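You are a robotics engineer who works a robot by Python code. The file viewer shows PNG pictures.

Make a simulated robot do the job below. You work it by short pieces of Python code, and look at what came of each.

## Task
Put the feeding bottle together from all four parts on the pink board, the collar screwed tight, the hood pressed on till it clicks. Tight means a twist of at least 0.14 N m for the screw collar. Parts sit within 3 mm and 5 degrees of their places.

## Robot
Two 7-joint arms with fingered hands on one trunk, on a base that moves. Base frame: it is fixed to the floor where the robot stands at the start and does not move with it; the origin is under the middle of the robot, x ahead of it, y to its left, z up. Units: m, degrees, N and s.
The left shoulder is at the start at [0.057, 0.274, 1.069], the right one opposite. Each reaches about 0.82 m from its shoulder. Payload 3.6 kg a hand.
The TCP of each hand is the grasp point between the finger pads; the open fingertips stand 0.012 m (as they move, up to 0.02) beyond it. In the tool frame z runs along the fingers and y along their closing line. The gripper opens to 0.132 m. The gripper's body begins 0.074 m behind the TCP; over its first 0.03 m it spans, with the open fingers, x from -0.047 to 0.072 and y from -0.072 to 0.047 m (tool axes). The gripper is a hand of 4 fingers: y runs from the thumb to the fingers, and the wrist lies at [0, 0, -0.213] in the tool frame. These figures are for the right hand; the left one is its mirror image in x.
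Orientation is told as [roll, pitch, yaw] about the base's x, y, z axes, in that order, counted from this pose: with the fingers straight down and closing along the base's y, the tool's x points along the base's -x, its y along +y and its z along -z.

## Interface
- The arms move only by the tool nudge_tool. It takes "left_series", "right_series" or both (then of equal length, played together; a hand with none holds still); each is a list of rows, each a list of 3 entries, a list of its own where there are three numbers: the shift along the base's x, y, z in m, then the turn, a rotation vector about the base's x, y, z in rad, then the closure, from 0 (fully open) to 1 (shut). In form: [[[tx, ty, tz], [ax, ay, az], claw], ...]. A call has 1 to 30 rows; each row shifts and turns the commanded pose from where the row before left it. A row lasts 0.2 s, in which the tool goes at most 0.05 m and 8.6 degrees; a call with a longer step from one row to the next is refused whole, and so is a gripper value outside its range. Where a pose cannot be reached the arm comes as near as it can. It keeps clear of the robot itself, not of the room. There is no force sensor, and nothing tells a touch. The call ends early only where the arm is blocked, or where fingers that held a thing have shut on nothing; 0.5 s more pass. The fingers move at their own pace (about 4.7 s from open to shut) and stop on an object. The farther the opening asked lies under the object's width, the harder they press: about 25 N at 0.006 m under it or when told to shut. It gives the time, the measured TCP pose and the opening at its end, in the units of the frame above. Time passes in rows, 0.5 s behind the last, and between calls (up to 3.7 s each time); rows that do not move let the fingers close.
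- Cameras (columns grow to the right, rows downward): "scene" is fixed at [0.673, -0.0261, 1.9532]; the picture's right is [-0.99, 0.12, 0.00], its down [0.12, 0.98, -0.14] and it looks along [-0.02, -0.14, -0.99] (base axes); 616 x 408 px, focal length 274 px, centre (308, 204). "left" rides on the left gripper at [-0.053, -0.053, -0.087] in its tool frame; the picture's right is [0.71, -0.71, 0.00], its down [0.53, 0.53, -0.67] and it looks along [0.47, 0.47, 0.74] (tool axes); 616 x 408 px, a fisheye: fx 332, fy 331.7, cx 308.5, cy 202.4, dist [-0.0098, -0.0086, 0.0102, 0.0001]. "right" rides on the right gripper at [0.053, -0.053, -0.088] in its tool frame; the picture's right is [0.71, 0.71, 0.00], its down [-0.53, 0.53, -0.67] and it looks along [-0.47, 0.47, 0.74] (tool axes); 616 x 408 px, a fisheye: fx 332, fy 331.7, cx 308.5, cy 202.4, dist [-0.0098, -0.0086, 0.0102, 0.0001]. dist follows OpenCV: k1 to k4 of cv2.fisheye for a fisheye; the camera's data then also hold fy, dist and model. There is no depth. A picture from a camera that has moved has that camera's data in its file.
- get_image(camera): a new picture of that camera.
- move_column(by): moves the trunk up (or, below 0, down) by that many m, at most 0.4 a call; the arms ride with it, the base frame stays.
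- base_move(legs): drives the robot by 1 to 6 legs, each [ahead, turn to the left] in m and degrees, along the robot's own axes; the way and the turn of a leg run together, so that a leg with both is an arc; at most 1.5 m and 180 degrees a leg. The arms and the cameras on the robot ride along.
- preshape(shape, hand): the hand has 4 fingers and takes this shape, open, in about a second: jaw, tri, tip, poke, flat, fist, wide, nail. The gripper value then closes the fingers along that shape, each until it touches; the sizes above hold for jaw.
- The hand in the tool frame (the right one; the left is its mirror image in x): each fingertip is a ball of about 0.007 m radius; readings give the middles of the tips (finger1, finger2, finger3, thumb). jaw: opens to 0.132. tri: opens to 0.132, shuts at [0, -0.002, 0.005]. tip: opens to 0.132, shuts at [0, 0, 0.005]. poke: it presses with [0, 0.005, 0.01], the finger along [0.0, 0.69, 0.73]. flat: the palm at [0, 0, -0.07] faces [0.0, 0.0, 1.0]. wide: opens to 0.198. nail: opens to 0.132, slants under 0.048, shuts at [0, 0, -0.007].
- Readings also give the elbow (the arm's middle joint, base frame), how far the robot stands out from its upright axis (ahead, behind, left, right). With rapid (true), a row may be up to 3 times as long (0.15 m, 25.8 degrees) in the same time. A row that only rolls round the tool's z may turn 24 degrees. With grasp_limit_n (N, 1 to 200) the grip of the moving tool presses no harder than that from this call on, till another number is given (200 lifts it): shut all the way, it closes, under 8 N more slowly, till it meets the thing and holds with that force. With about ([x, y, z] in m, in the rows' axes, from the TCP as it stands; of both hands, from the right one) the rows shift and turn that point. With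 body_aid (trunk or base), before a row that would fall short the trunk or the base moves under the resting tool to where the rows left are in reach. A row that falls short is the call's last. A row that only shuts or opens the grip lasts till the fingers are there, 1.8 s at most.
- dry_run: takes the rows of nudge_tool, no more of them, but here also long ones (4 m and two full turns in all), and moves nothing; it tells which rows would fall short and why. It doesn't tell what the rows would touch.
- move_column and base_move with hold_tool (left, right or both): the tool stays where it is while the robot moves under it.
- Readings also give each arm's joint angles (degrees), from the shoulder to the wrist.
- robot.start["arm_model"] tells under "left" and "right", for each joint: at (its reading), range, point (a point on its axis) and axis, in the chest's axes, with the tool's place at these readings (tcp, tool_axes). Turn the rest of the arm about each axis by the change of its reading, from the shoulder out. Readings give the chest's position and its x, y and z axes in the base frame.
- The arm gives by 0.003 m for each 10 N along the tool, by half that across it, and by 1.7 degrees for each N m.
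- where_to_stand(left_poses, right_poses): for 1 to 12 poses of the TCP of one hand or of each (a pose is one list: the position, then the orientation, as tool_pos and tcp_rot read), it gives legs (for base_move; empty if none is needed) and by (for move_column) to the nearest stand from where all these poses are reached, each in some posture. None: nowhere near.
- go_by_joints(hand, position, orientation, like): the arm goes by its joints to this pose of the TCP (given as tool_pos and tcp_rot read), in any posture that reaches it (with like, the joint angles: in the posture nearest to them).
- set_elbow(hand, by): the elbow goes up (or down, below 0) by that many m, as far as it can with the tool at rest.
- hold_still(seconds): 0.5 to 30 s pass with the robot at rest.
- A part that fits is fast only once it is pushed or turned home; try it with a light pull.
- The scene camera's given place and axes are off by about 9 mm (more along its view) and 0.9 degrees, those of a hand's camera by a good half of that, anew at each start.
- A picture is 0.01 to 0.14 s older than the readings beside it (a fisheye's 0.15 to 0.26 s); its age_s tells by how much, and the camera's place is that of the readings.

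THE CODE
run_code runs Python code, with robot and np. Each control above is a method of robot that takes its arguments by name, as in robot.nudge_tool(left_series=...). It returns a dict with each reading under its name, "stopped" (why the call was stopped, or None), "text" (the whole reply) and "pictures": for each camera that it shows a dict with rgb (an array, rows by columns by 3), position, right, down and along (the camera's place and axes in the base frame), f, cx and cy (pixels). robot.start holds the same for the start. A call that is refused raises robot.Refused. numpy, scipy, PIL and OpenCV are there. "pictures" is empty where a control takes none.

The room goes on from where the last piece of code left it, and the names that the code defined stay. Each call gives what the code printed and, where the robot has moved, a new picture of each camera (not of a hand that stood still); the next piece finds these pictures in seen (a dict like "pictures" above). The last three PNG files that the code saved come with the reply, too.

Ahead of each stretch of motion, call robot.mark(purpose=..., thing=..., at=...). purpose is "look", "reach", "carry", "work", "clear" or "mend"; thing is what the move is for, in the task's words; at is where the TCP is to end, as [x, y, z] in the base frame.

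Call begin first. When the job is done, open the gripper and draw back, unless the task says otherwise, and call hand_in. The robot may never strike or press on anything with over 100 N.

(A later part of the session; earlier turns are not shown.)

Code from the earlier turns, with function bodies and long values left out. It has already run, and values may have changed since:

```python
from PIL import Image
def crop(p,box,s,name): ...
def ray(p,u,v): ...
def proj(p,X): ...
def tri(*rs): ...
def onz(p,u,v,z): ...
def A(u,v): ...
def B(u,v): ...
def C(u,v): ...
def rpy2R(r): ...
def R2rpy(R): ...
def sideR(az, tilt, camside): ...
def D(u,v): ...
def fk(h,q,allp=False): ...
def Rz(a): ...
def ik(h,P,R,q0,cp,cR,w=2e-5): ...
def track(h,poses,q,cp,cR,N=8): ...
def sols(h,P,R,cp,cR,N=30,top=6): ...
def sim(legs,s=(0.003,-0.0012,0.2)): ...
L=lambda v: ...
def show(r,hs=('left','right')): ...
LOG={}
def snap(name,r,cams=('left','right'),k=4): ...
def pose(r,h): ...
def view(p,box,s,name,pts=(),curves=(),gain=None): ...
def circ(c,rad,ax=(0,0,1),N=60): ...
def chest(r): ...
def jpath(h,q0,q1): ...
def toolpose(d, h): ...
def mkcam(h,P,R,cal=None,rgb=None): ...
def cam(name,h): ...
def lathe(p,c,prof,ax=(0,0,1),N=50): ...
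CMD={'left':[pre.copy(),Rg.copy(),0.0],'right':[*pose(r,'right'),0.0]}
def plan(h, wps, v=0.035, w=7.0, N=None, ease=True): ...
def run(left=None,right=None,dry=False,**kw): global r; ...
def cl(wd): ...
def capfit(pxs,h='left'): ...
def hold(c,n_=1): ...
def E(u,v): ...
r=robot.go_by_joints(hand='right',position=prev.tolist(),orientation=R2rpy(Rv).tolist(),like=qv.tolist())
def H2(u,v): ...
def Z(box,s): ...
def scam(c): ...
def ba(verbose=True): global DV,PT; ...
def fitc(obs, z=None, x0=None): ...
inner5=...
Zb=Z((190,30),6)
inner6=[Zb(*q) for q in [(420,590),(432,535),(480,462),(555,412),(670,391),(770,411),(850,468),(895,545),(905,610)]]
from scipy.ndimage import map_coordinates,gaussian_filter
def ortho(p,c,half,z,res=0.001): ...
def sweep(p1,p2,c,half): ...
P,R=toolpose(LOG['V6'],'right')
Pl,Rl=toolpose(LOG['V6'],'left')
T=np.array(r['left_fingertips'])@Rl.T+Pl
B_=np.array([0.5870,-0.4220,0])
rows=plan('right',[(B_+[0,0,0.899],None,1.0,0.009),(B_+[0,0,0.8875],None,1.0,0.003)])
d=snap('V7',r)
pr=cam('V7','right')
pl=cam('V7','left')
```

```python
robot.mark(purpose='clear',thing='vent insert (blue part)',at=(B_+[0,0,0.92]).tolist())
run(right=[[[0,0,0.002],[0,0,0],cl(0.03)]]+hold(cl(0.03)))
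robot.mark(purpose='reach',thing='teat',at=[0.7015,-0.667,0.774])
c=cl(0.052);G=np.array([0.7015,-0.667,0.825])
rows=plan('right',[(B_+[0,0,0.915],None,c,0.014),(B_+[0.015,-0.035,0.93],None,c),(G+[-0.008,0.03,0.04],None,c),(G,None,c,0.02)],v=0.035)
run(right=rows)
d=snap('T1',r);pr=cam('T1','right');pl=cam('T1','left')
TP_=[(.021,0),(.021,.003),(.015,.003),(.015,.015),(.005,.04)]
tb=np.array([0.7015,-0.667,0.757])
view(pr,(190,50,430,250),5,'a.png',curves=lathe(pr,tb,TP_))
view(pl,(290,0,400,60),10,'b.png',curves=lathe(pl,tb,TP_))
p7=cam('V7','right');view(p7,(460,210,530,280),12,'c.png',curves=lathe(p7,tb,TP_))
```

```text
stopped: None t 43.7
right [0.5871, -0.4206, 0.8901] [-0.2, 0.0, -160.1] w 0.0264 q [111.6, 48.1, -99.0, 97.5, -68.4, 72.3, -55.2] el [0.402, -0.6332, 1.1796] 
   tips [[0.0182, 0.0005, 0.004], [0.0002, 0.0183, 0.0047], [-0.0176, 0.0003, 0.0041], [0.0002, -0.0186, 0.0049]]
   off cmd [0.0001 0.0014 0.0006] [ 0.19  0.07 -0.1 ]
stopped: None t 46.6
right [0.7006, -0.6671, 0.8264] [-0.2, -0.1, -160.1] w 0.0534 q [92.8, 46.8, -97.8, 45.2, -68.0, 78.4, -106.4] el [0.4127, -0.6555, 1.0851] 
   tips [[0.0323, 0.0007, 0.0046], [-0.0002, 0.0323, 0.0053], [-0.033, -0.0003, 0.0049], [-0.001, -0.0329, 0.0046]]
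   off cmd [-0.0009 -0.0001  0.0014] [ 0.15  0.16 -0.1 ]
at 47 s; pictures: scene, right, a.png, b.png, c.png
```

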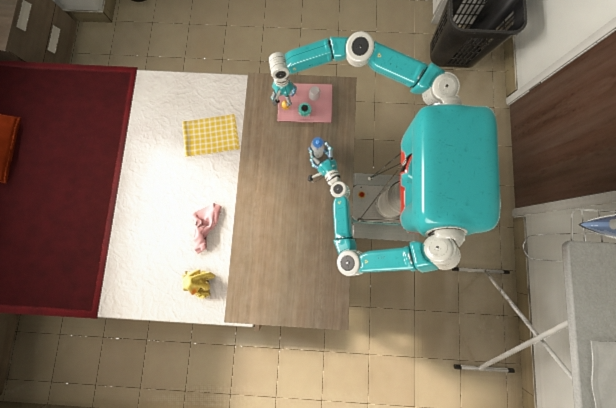

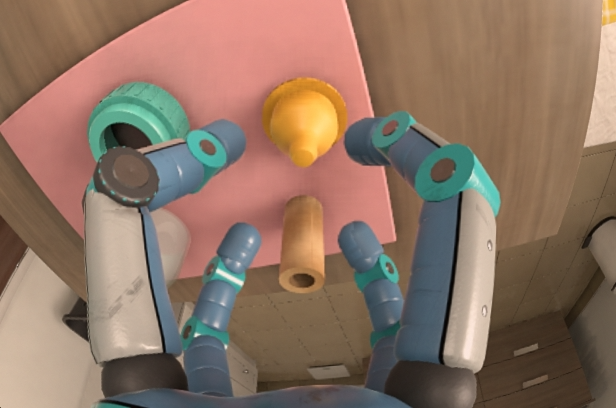

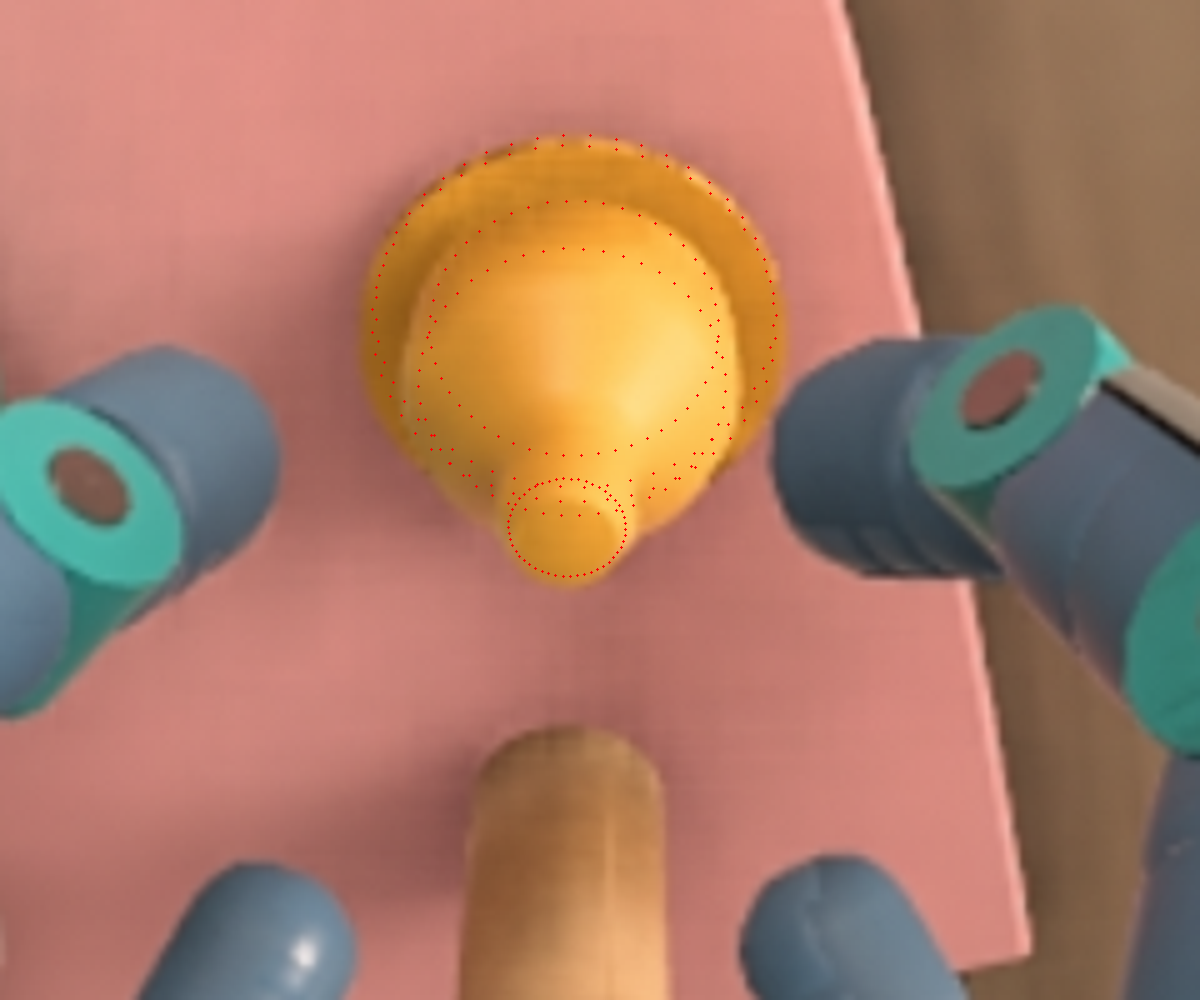

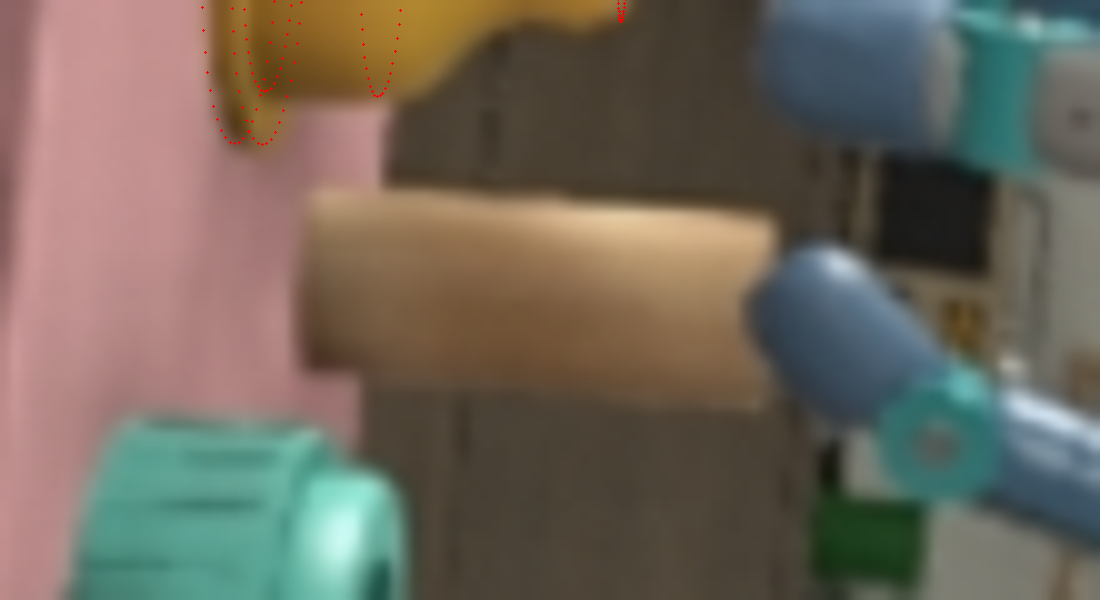

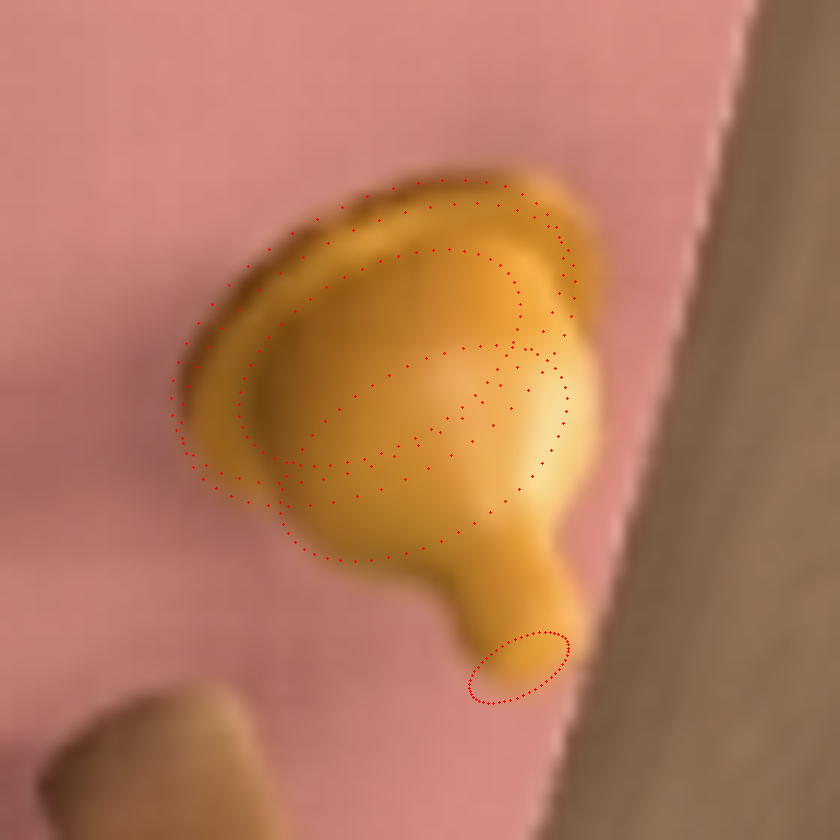

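```python
rows=plan('right',[([0.7020,-0.6673,0.785],None,cl(0.046),0.012),([0.7020,-0.6673,0.7745],None,cl(0.042),0.005)])+hold(1.0)
run(right=rows,grasp_limit_n=12)
d=snap('T2',r);pr=cam('T2','right');pl=cam('T2','left')
TP_=[(.022,0),(.022,.003),(.0163,.017),(.005,.04)]
P,R=toolpose(d,'right');tb=np.array([P[0],P[1],0.7575])
view(pr,(190,80,430,280),5,'a.png',curves=lathe(pr,tb,TP_))
view(pl,(290,0,400,60),10,'b.png',curves=lathe(pl,tb,TP_))
```

```text
stopped: None t 49.6
right [0.7019, -0.6676, 0.7741] [-0.2, -0.1, -160.1] w 0.028 q [87.9, 43.6, -97.6, 41.6, -68.7, 74.4, -107.9] el [0.4191, -0.6471, 1.0583] 
   tips [[0.021, 0.0001, 0.0047], [-0.0001, 0.0204, 0.005], [-0.0205, 0.0003, 0.0049], [0.0007, -0.0193, 0.0054]]
   off cmd [-0.0001 -0.0003 -0.0004] [ 0.15  0.16 -0.1 ]
at 50 s; pictures: scene, right, a.png, b.png
```

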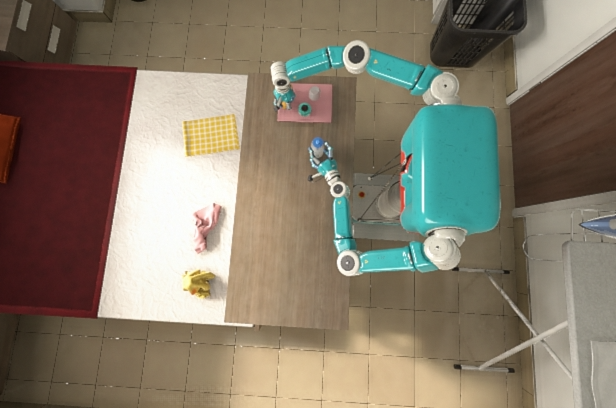

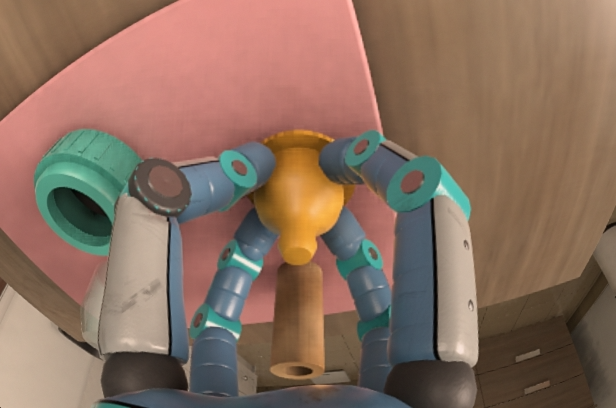

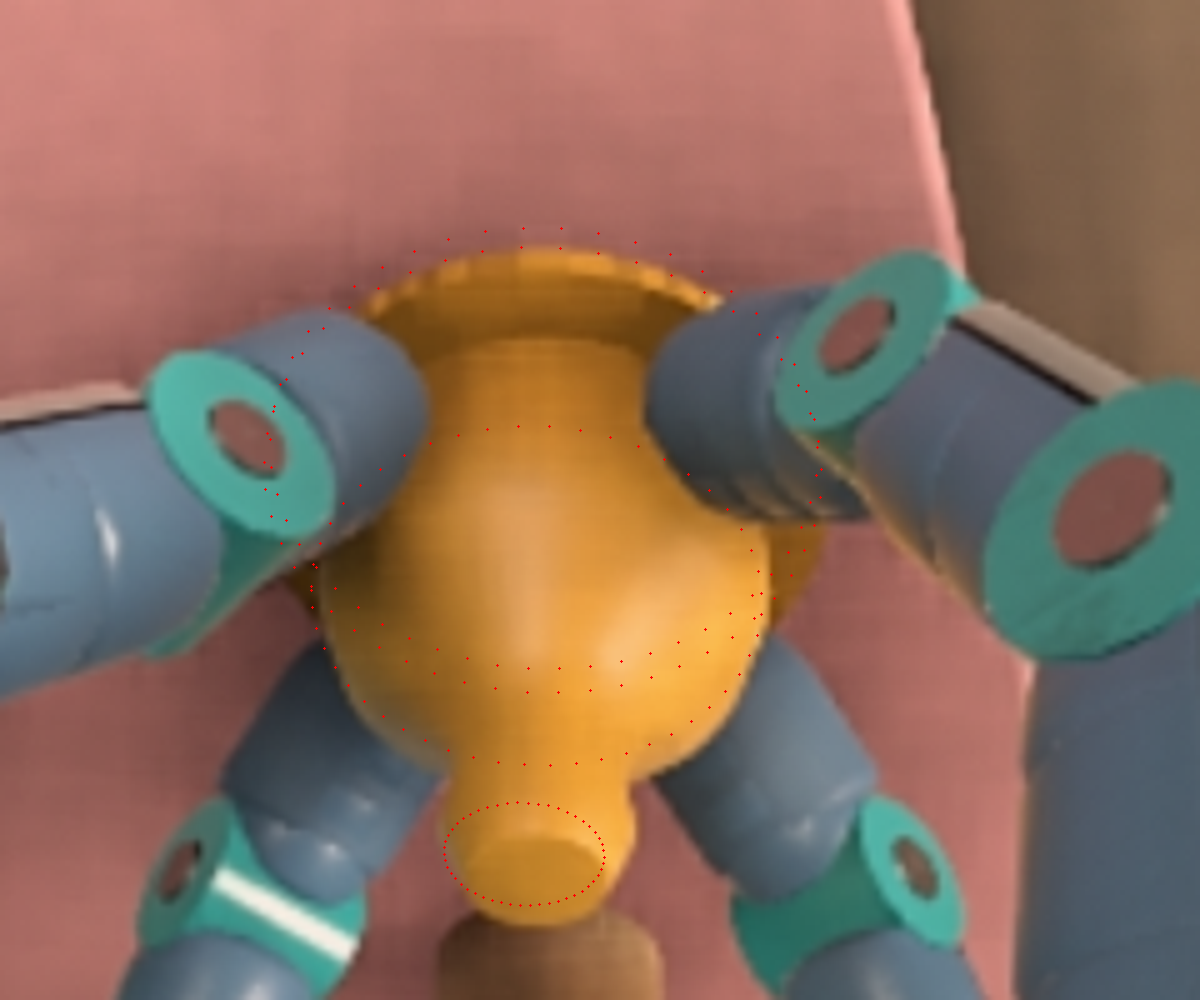

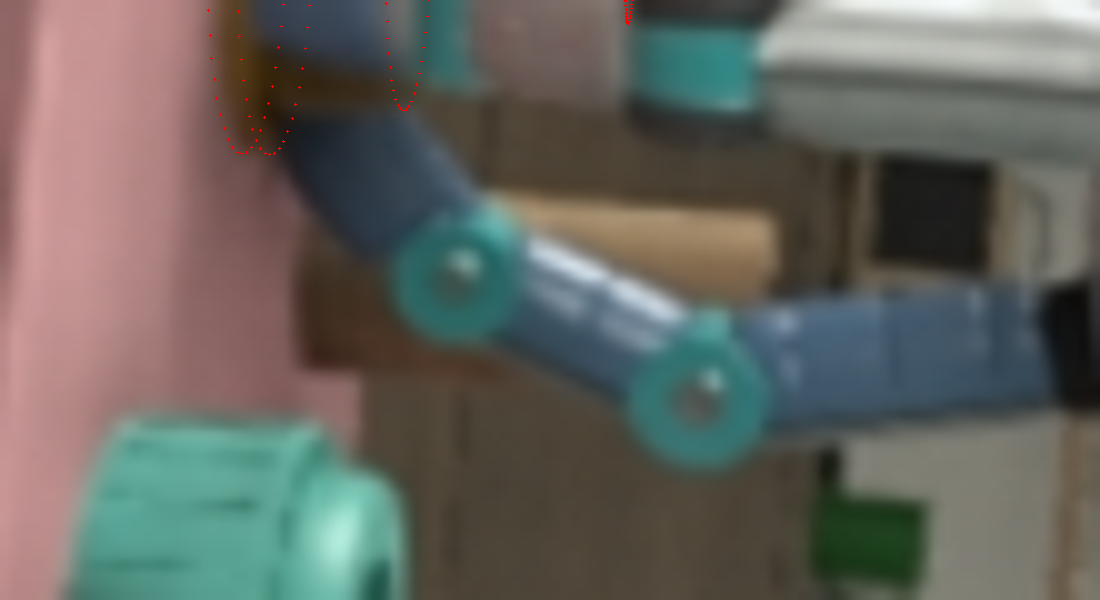

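```python
robot.mark(purpose='carry',thing='teat',at=(B_+[0,0,0.893]).tolist())
P=CMD['right'][0]
rows=plan('right',[(P+[0,0,0.025],None,1.0,0.014),(P+[-0.02,0.045,0.11],None,1.0),(B_+[0.02,-0.045,0.932],None,1.0),(B_+[0,0,0.927],None,1.0,0.02)],v=0.035)
run(right=rows)
d=snap('T3',r);pr=cam('T3','right');pl=cam('T3','left');P,R=toolpose(d,'right')
view(pr,(190,50,430,280),5,'a.png',curves=lathe(pr,B_+[0,0,0.8775],[(.022,0),(.008,0),(.006,.0105)])+lathe(pr,P-[0,0,.0155],TP_))
view(pl,(300,60,616,330),4,'b.png',curves=lathe(pl,P-[0,0,.0155],TP_[:2])+lathe(pl,B_+[0,0,0.8903-.0995],[(.004,0)]))
```

```text
stopped: None t 52.7
right [0.5859, -0.4228, 0.9275] [-0.2, -0.1, -160.1] w 0.028 q [114.4, 49.6, -96.9, 96.5, -65.3, 76.5, -56.4] el [0.3955, -0.6342, 1.1985] 
   tips [[0.021, 0.0001, 0.0047], [-0.0001, 0.0204, 0.005], [-0.0205, 0.0003, 0.0049], [0.0007, -0.0193, 0.0054]]
   off cmd [-0.0011 -0.0008  0.0005] [ 0.15  0.16 -0.1 ]
at 53 s; pictures: scene, right, a.png, b.png
```

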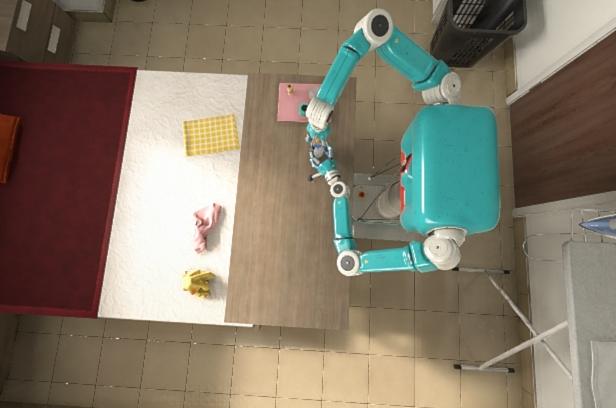

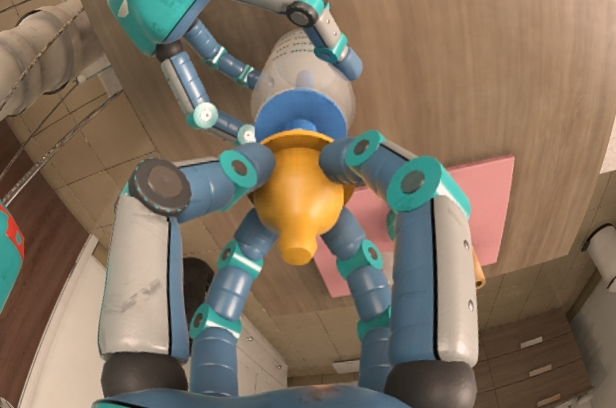

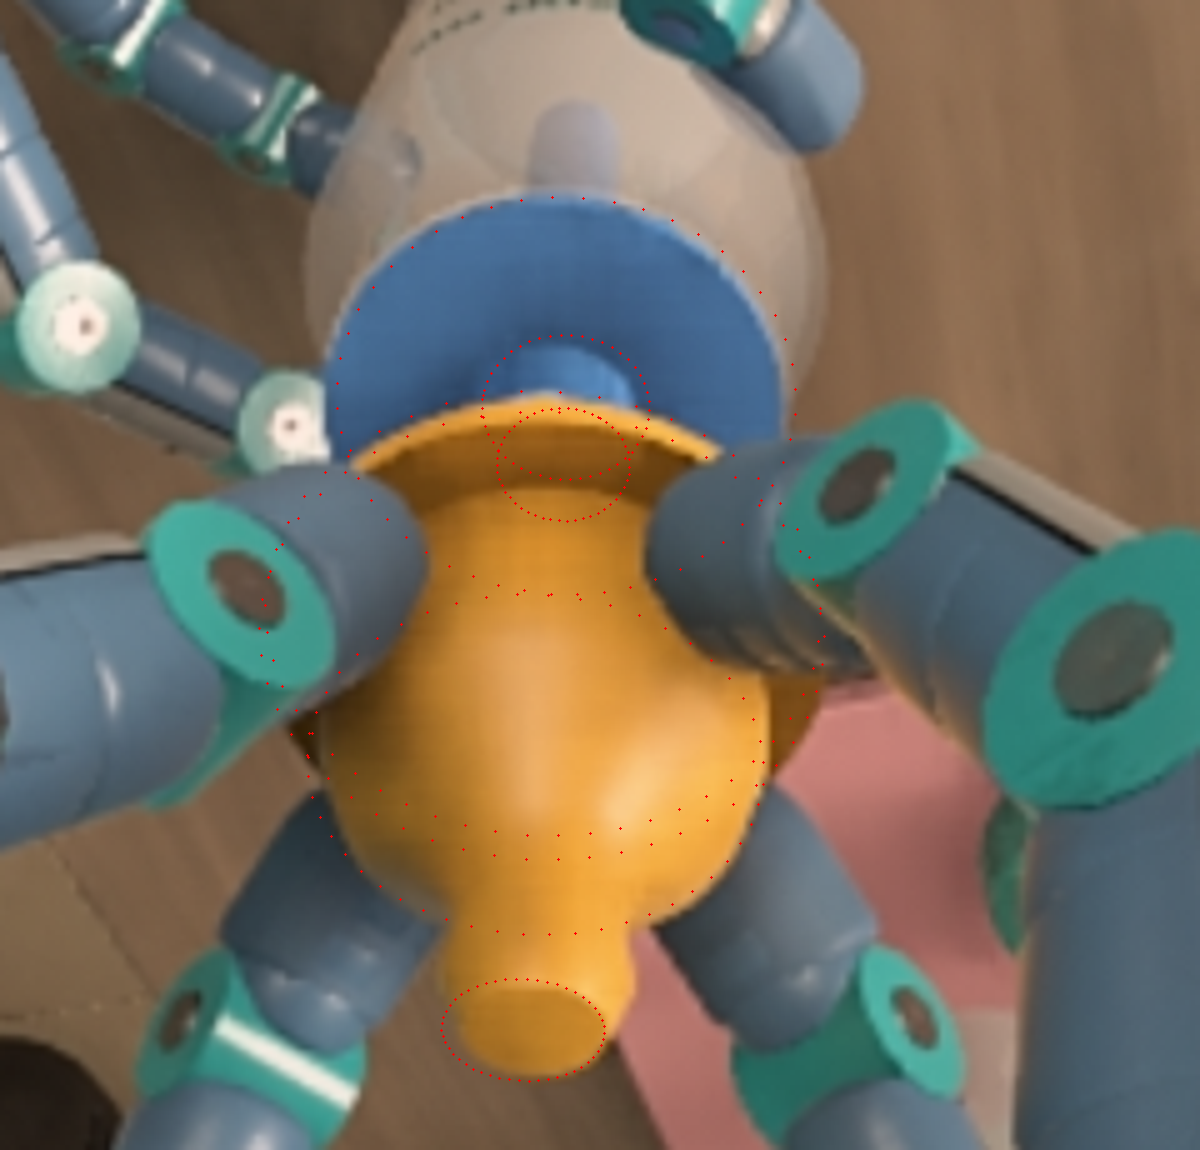

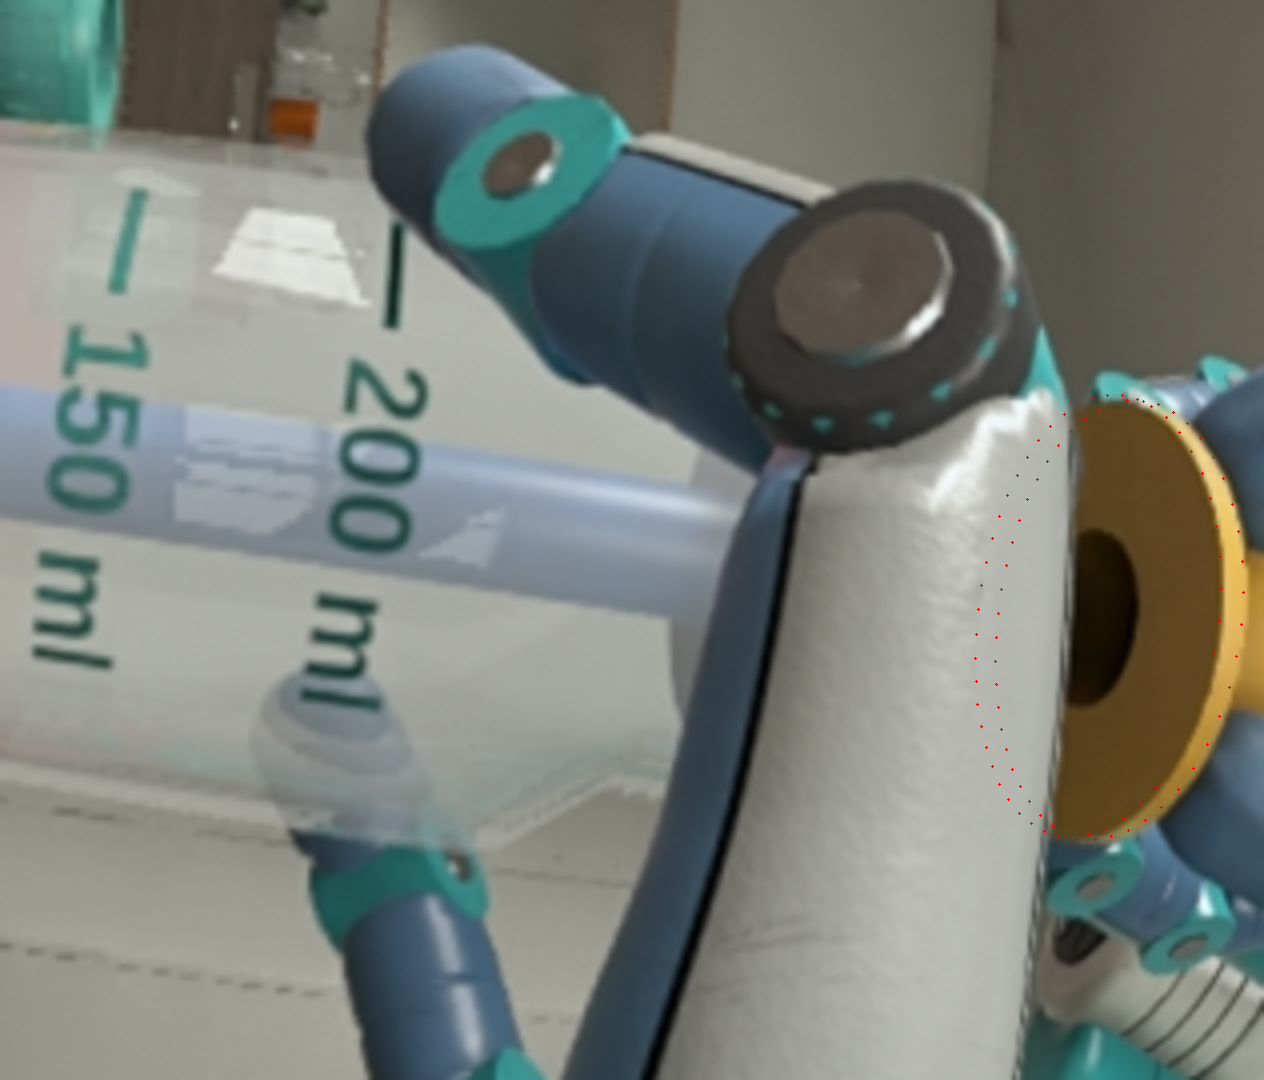

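```python
Bc=np.array([0.5866,-0.4212,0])
rows=plan('right',[(Bc+[0,0,0.907],None,1.0,0.008),(Bc+[0,0,0.8918],None,1.0,0.0035)])
run(right=rows)
d=snap('T4',r);pr=cam('T4','right');pl=cam('T4','left');P,R=toolpose(d,'right');print(P)
view(pr,(190,50,430,280),5,'a.png',curves=lathe(pr,B_+[0,0,0.8775],[(.022,0)]))
view(pl,(300,60,616,330),4,'b.png')
```

```text
stopped: None t 54.6
right [0.5855, -0.4219, 0.8939] [-0.1, 0.1, -160.1] w 0.0282 q [112.2, 48.3, -99.4, 97.7, -67.9, 72.2, -55.1] el [0.4048, -0.6322, 1.1854] 
   tips [[0.021, 0.0001, 0.0047], [-0.0001, 0.0204, 0.005], [-0.019, 0.0001, 0.0051], [0.0007, -0.0193, 0.0054]]
   off cmd [-0.0011 -0.0007  0.0021] [ 0.13 -0.06 -0.1 ]
[ 0.585 -0.422  0.894]
at 55 s; pictures: scene, right, a.png, b.png
```

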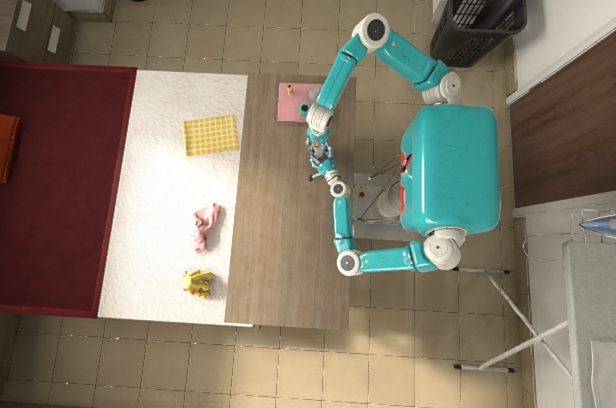

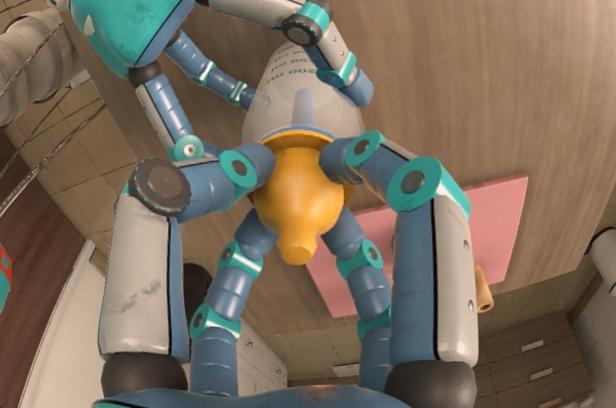

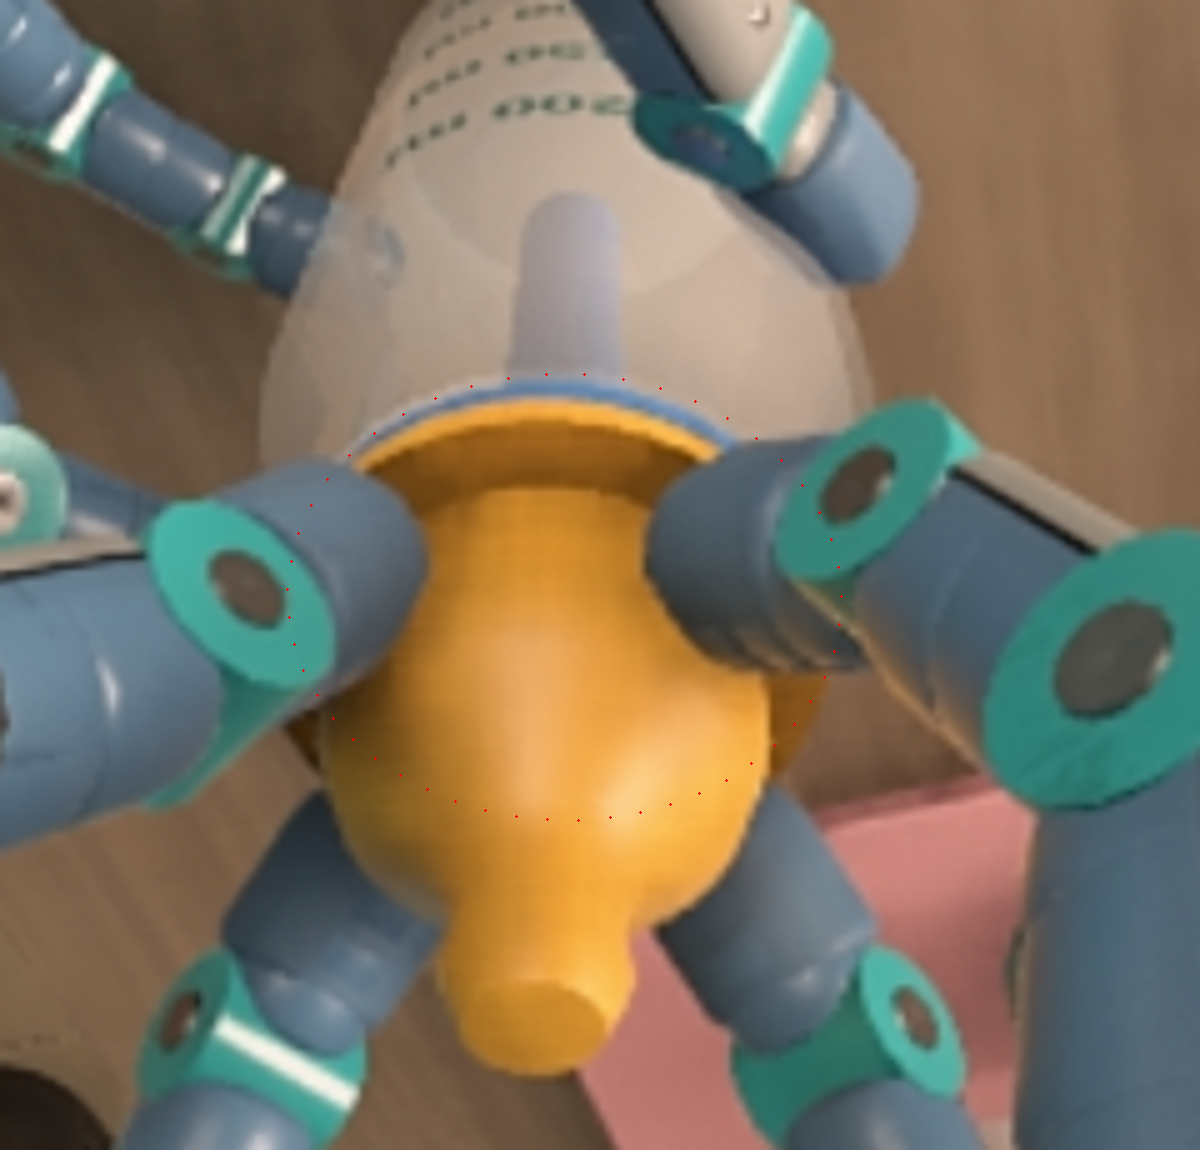

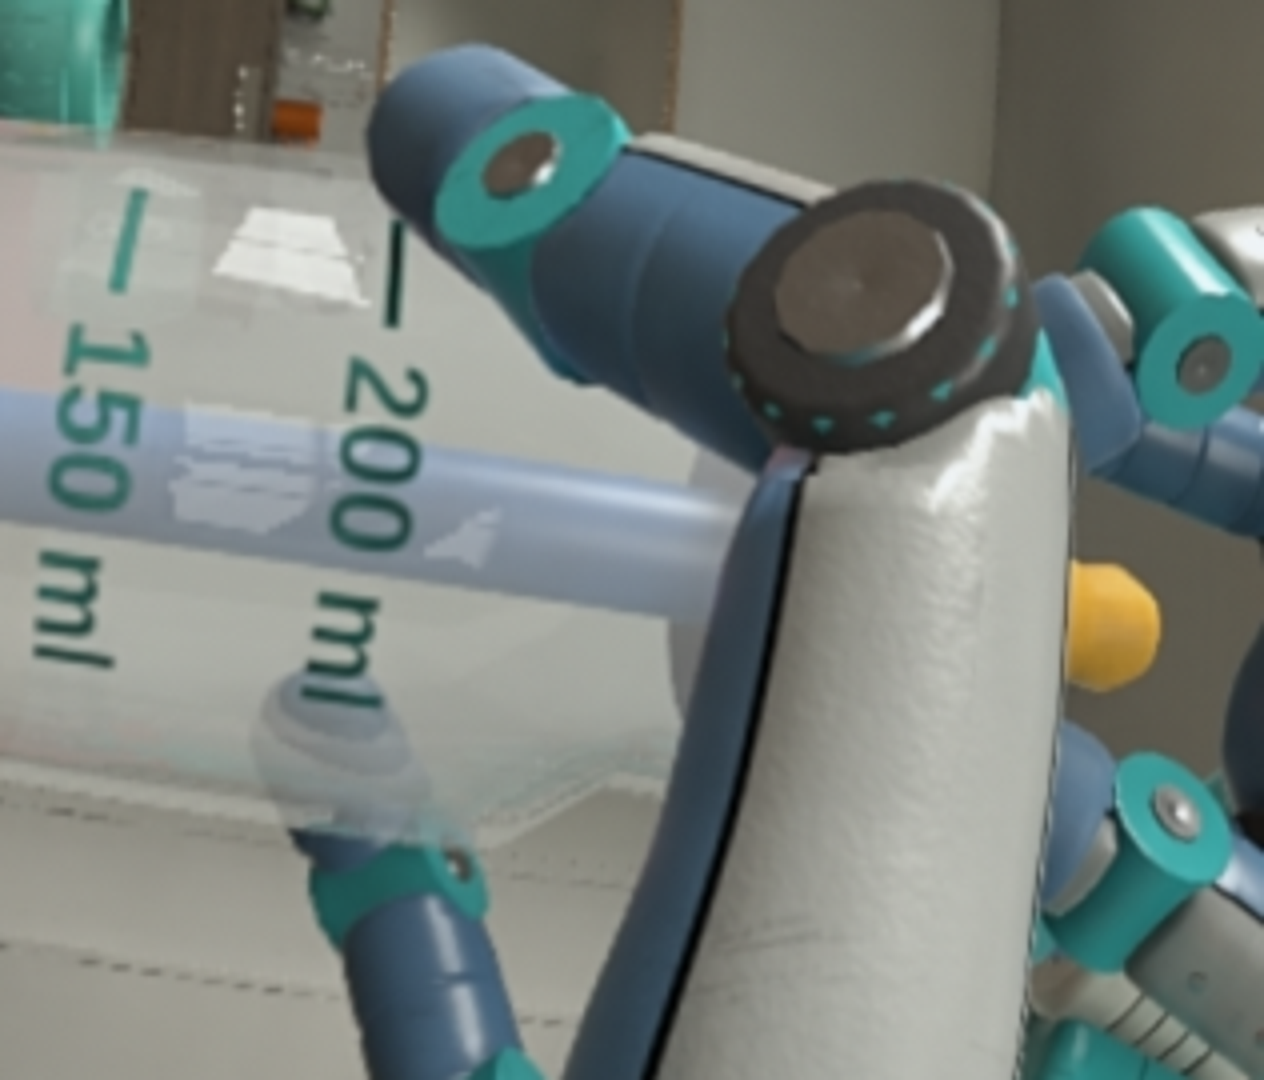

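```python
CP=[(.029,0),(.029,.018),(.0245,.020),(.0245,.026),(.0175,.0275)]
cb=np.array([0.6164,-0.6297,0.7578])
HP=[(.027,0),(.026,.04),(.019,.05)];hb=np.array([0.5625,-0.703,0.7578])
def multi(items,name,W=3,sz=480):
    ims=[]
    for p,c,prof in items:
        cv=lathe(p,c,prof,N=40);a=np.vstack(cv);m=(a.max(0)+a.min(0))/2;h=int((a.max(0)-a.min(0)).max()*0.62)+1
        view(p,(int(m[0])-h,int(m[1])-h,int(m[0])+h,int(m[1])+h),max(1,int(np.ceil(sz/2/h))),'/tmp/_m.bmp',curves=cv);ims.append(Image.open('/tmp/_m.bmp').resize((sz,sz),Image.LANCZOS))
    o=Image.new('RGB',(W*sz,sz*((len(ims)-1)//W+1)))
    for i,im in enumerate(ims):o.paste(im,(i%W*sz,i//W*sz))
    o.save(name)
multi([(cam(a,b),cb,CP) for a,b in [('base','right'),('V3','right'),('T1','right'),('T2','right'),('T1','left'),('V2','right')]],'a.png')
multi([(cam(a,b),hb,HP) for a,b in [('base','right'),('V3','right'),('Vpre','right'),('V4','right'),('start','right'),('T1','left')]],'b.png')
```

```text
at 55 s; pictures: a.png, b.png
```

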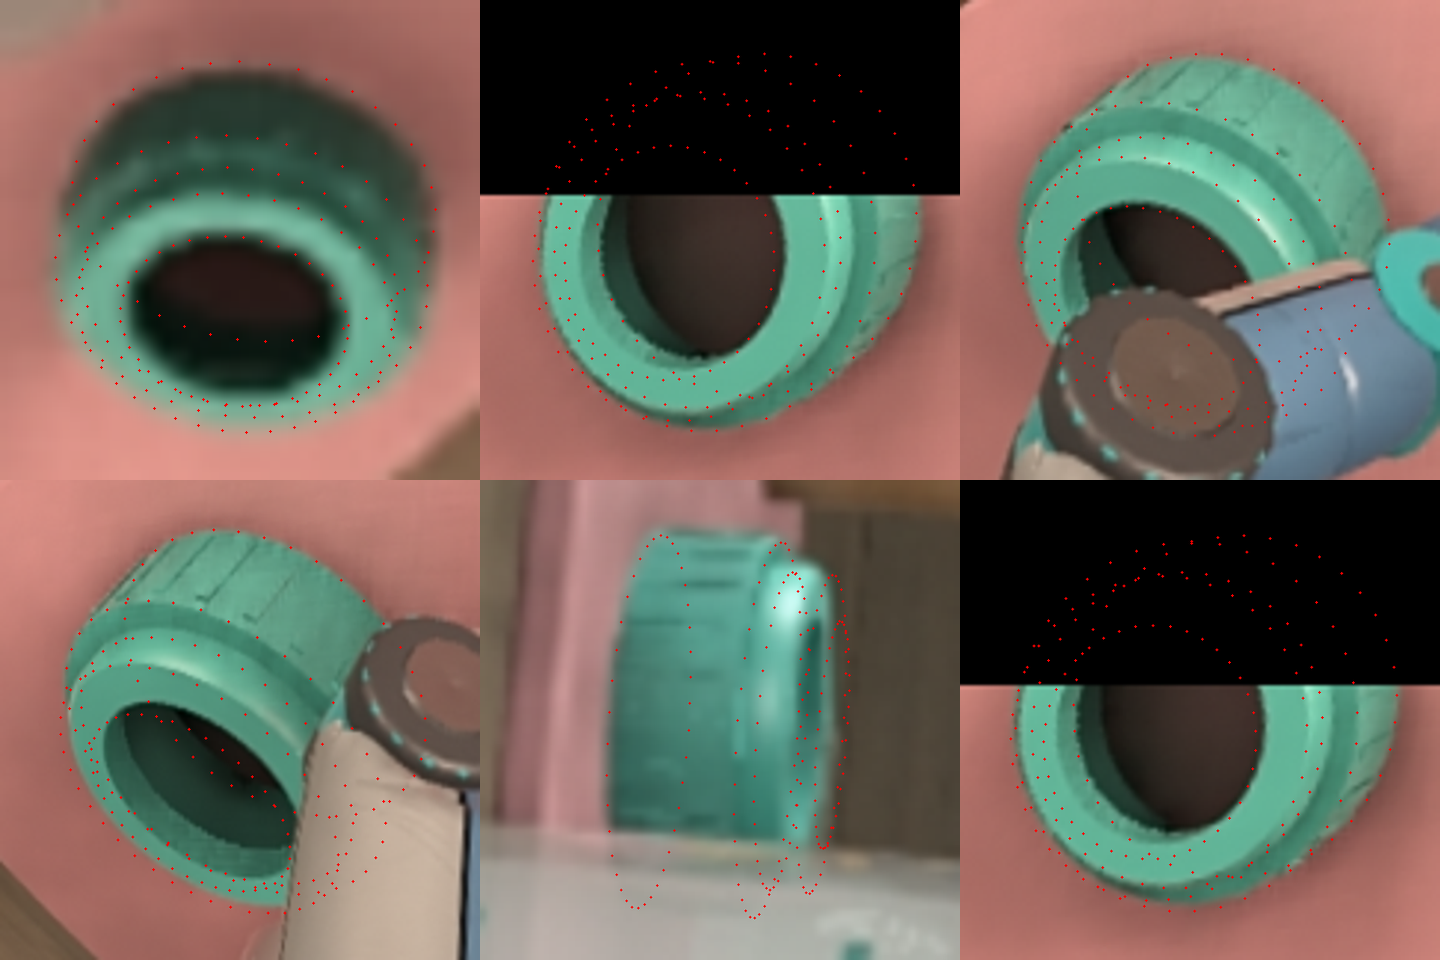

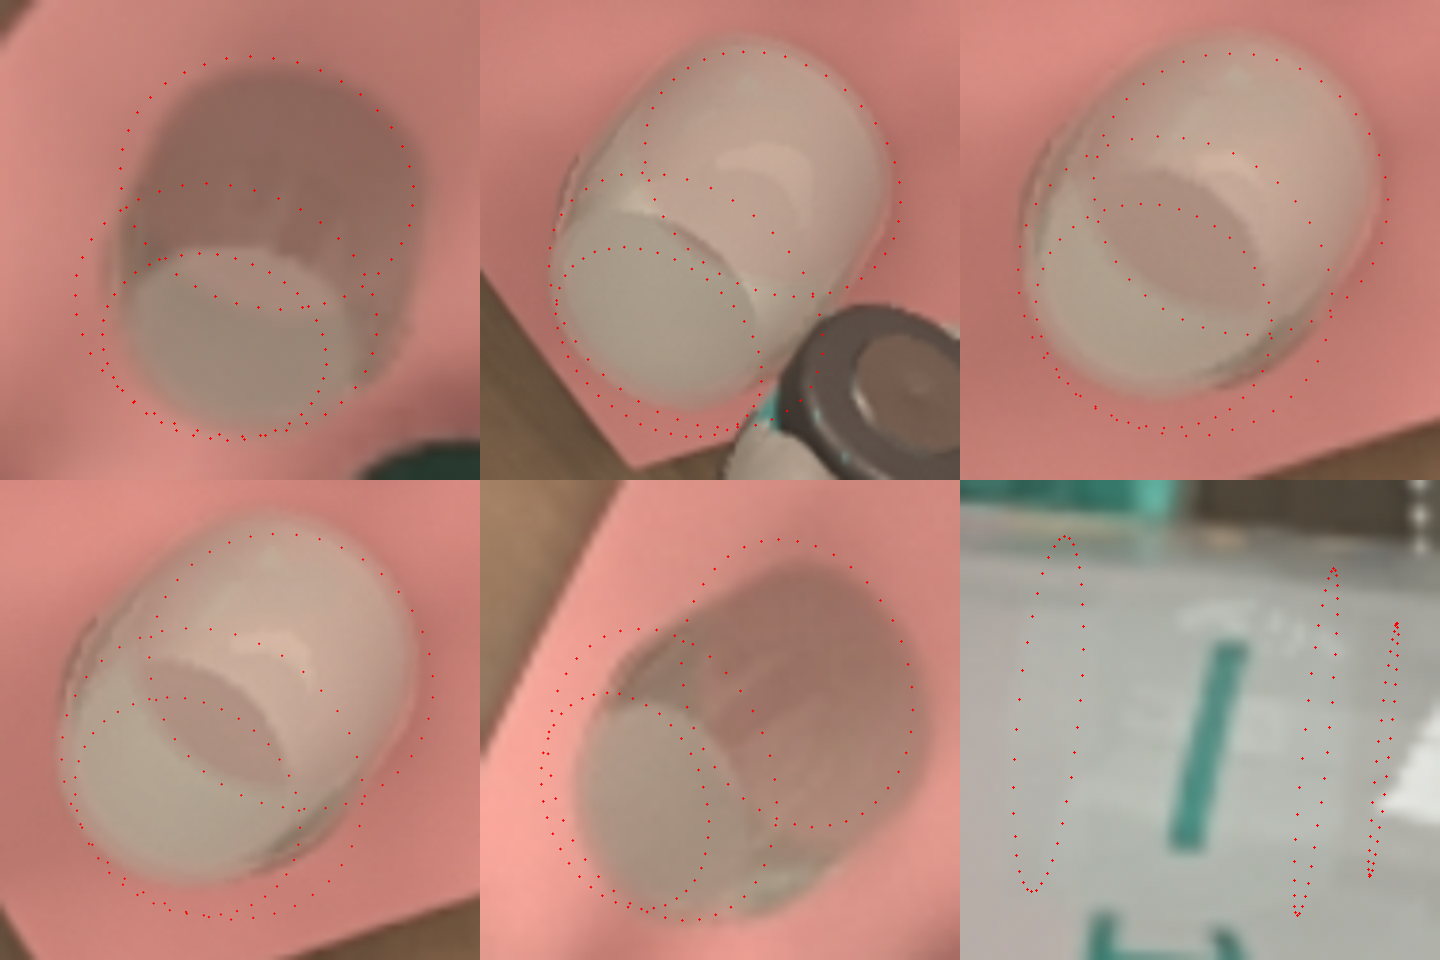

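```python
CP=[(.029,0),(.029,.0165),(.025,.019),(.025,.0235),(.0172,.025)];cb=np.array([0.6166,-0.6296,0.7578])
robot.mark(purpose='clear',thing='teat',at=(Bc+[0,0,0.94]).tolist())
run(right=[[[0,0,0.002],[0,0,0],cl(0.046)]]+hold(cl(0.046)))
robot.mark(purpose='reach',thing='screw collar',at=[0.6166,-0.6296,0.773])
c=cl(0.078);G=np.array([0.617,-0.6294,0.815])
rows=plan('right',[(Bc+[0,0,0.932],None,c,0.014),(Bc+[0.003,-0.025,0.948],None,c,0.025),(Bc+[0.012,-0.09,0.937],None,c),(G+[-0.002,0.015,0.04],None,c),(G,None,c,0.02)],v=0.035)
run(right=rows)
d=snap('C1',r);pr=cam('C1','right');pl=cam('C1','left')
view(pr,(190,50,430,250),5,'a.png',curves=lathe(pr,cb,CP))
view(pl,(280,0,616,330),4,'b.png',curves=lathe(pl,cb,CP))
```

```text
stopped: None t 55.5
right [0.5852, -0.4217, 0.8937] [-0.2, 0.0, -160.2] w 0.0412 q [112.2, 48.3, -99.4, 97.7, -67.7, 72.3, -55.2] el [0.4032, -0.6338, 1.1855] 
   tips [[0.0271, 0.0001, 0.0046], [-0.0001, 0.0268, 0.0052], [-0.0269, 0.0006, 0.0046], [-0.0001, -0.0278, 0.0048]]
   off cmd [-0.0014 -0.0005 -0.0001] [ 0.19  0.07 -0.2 ]
stopped: None t 58.4
right [0.616, -0.6297, 0.8149] [-0.2, 0.0, -160.2] w 0.0771 q [97.1, 63.1, -103.6, 83.8, -72.3, 68.3, -85.8] el [0.3558, -0.7138, 1.1255] 
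   tips [[0.045, 0.0001, 0.0048], [-0.0004, 0.045, 0.0057], [-0.045, 0.0001, 0.0051], [0.0006, -0.0455, 0.0054]]
   off cmd [-0.001  -0.0003 -0.0001] [ 0.19  0.07 -0.2 ]
at 58 s; pictures: scene, right, a.png, b.png
```

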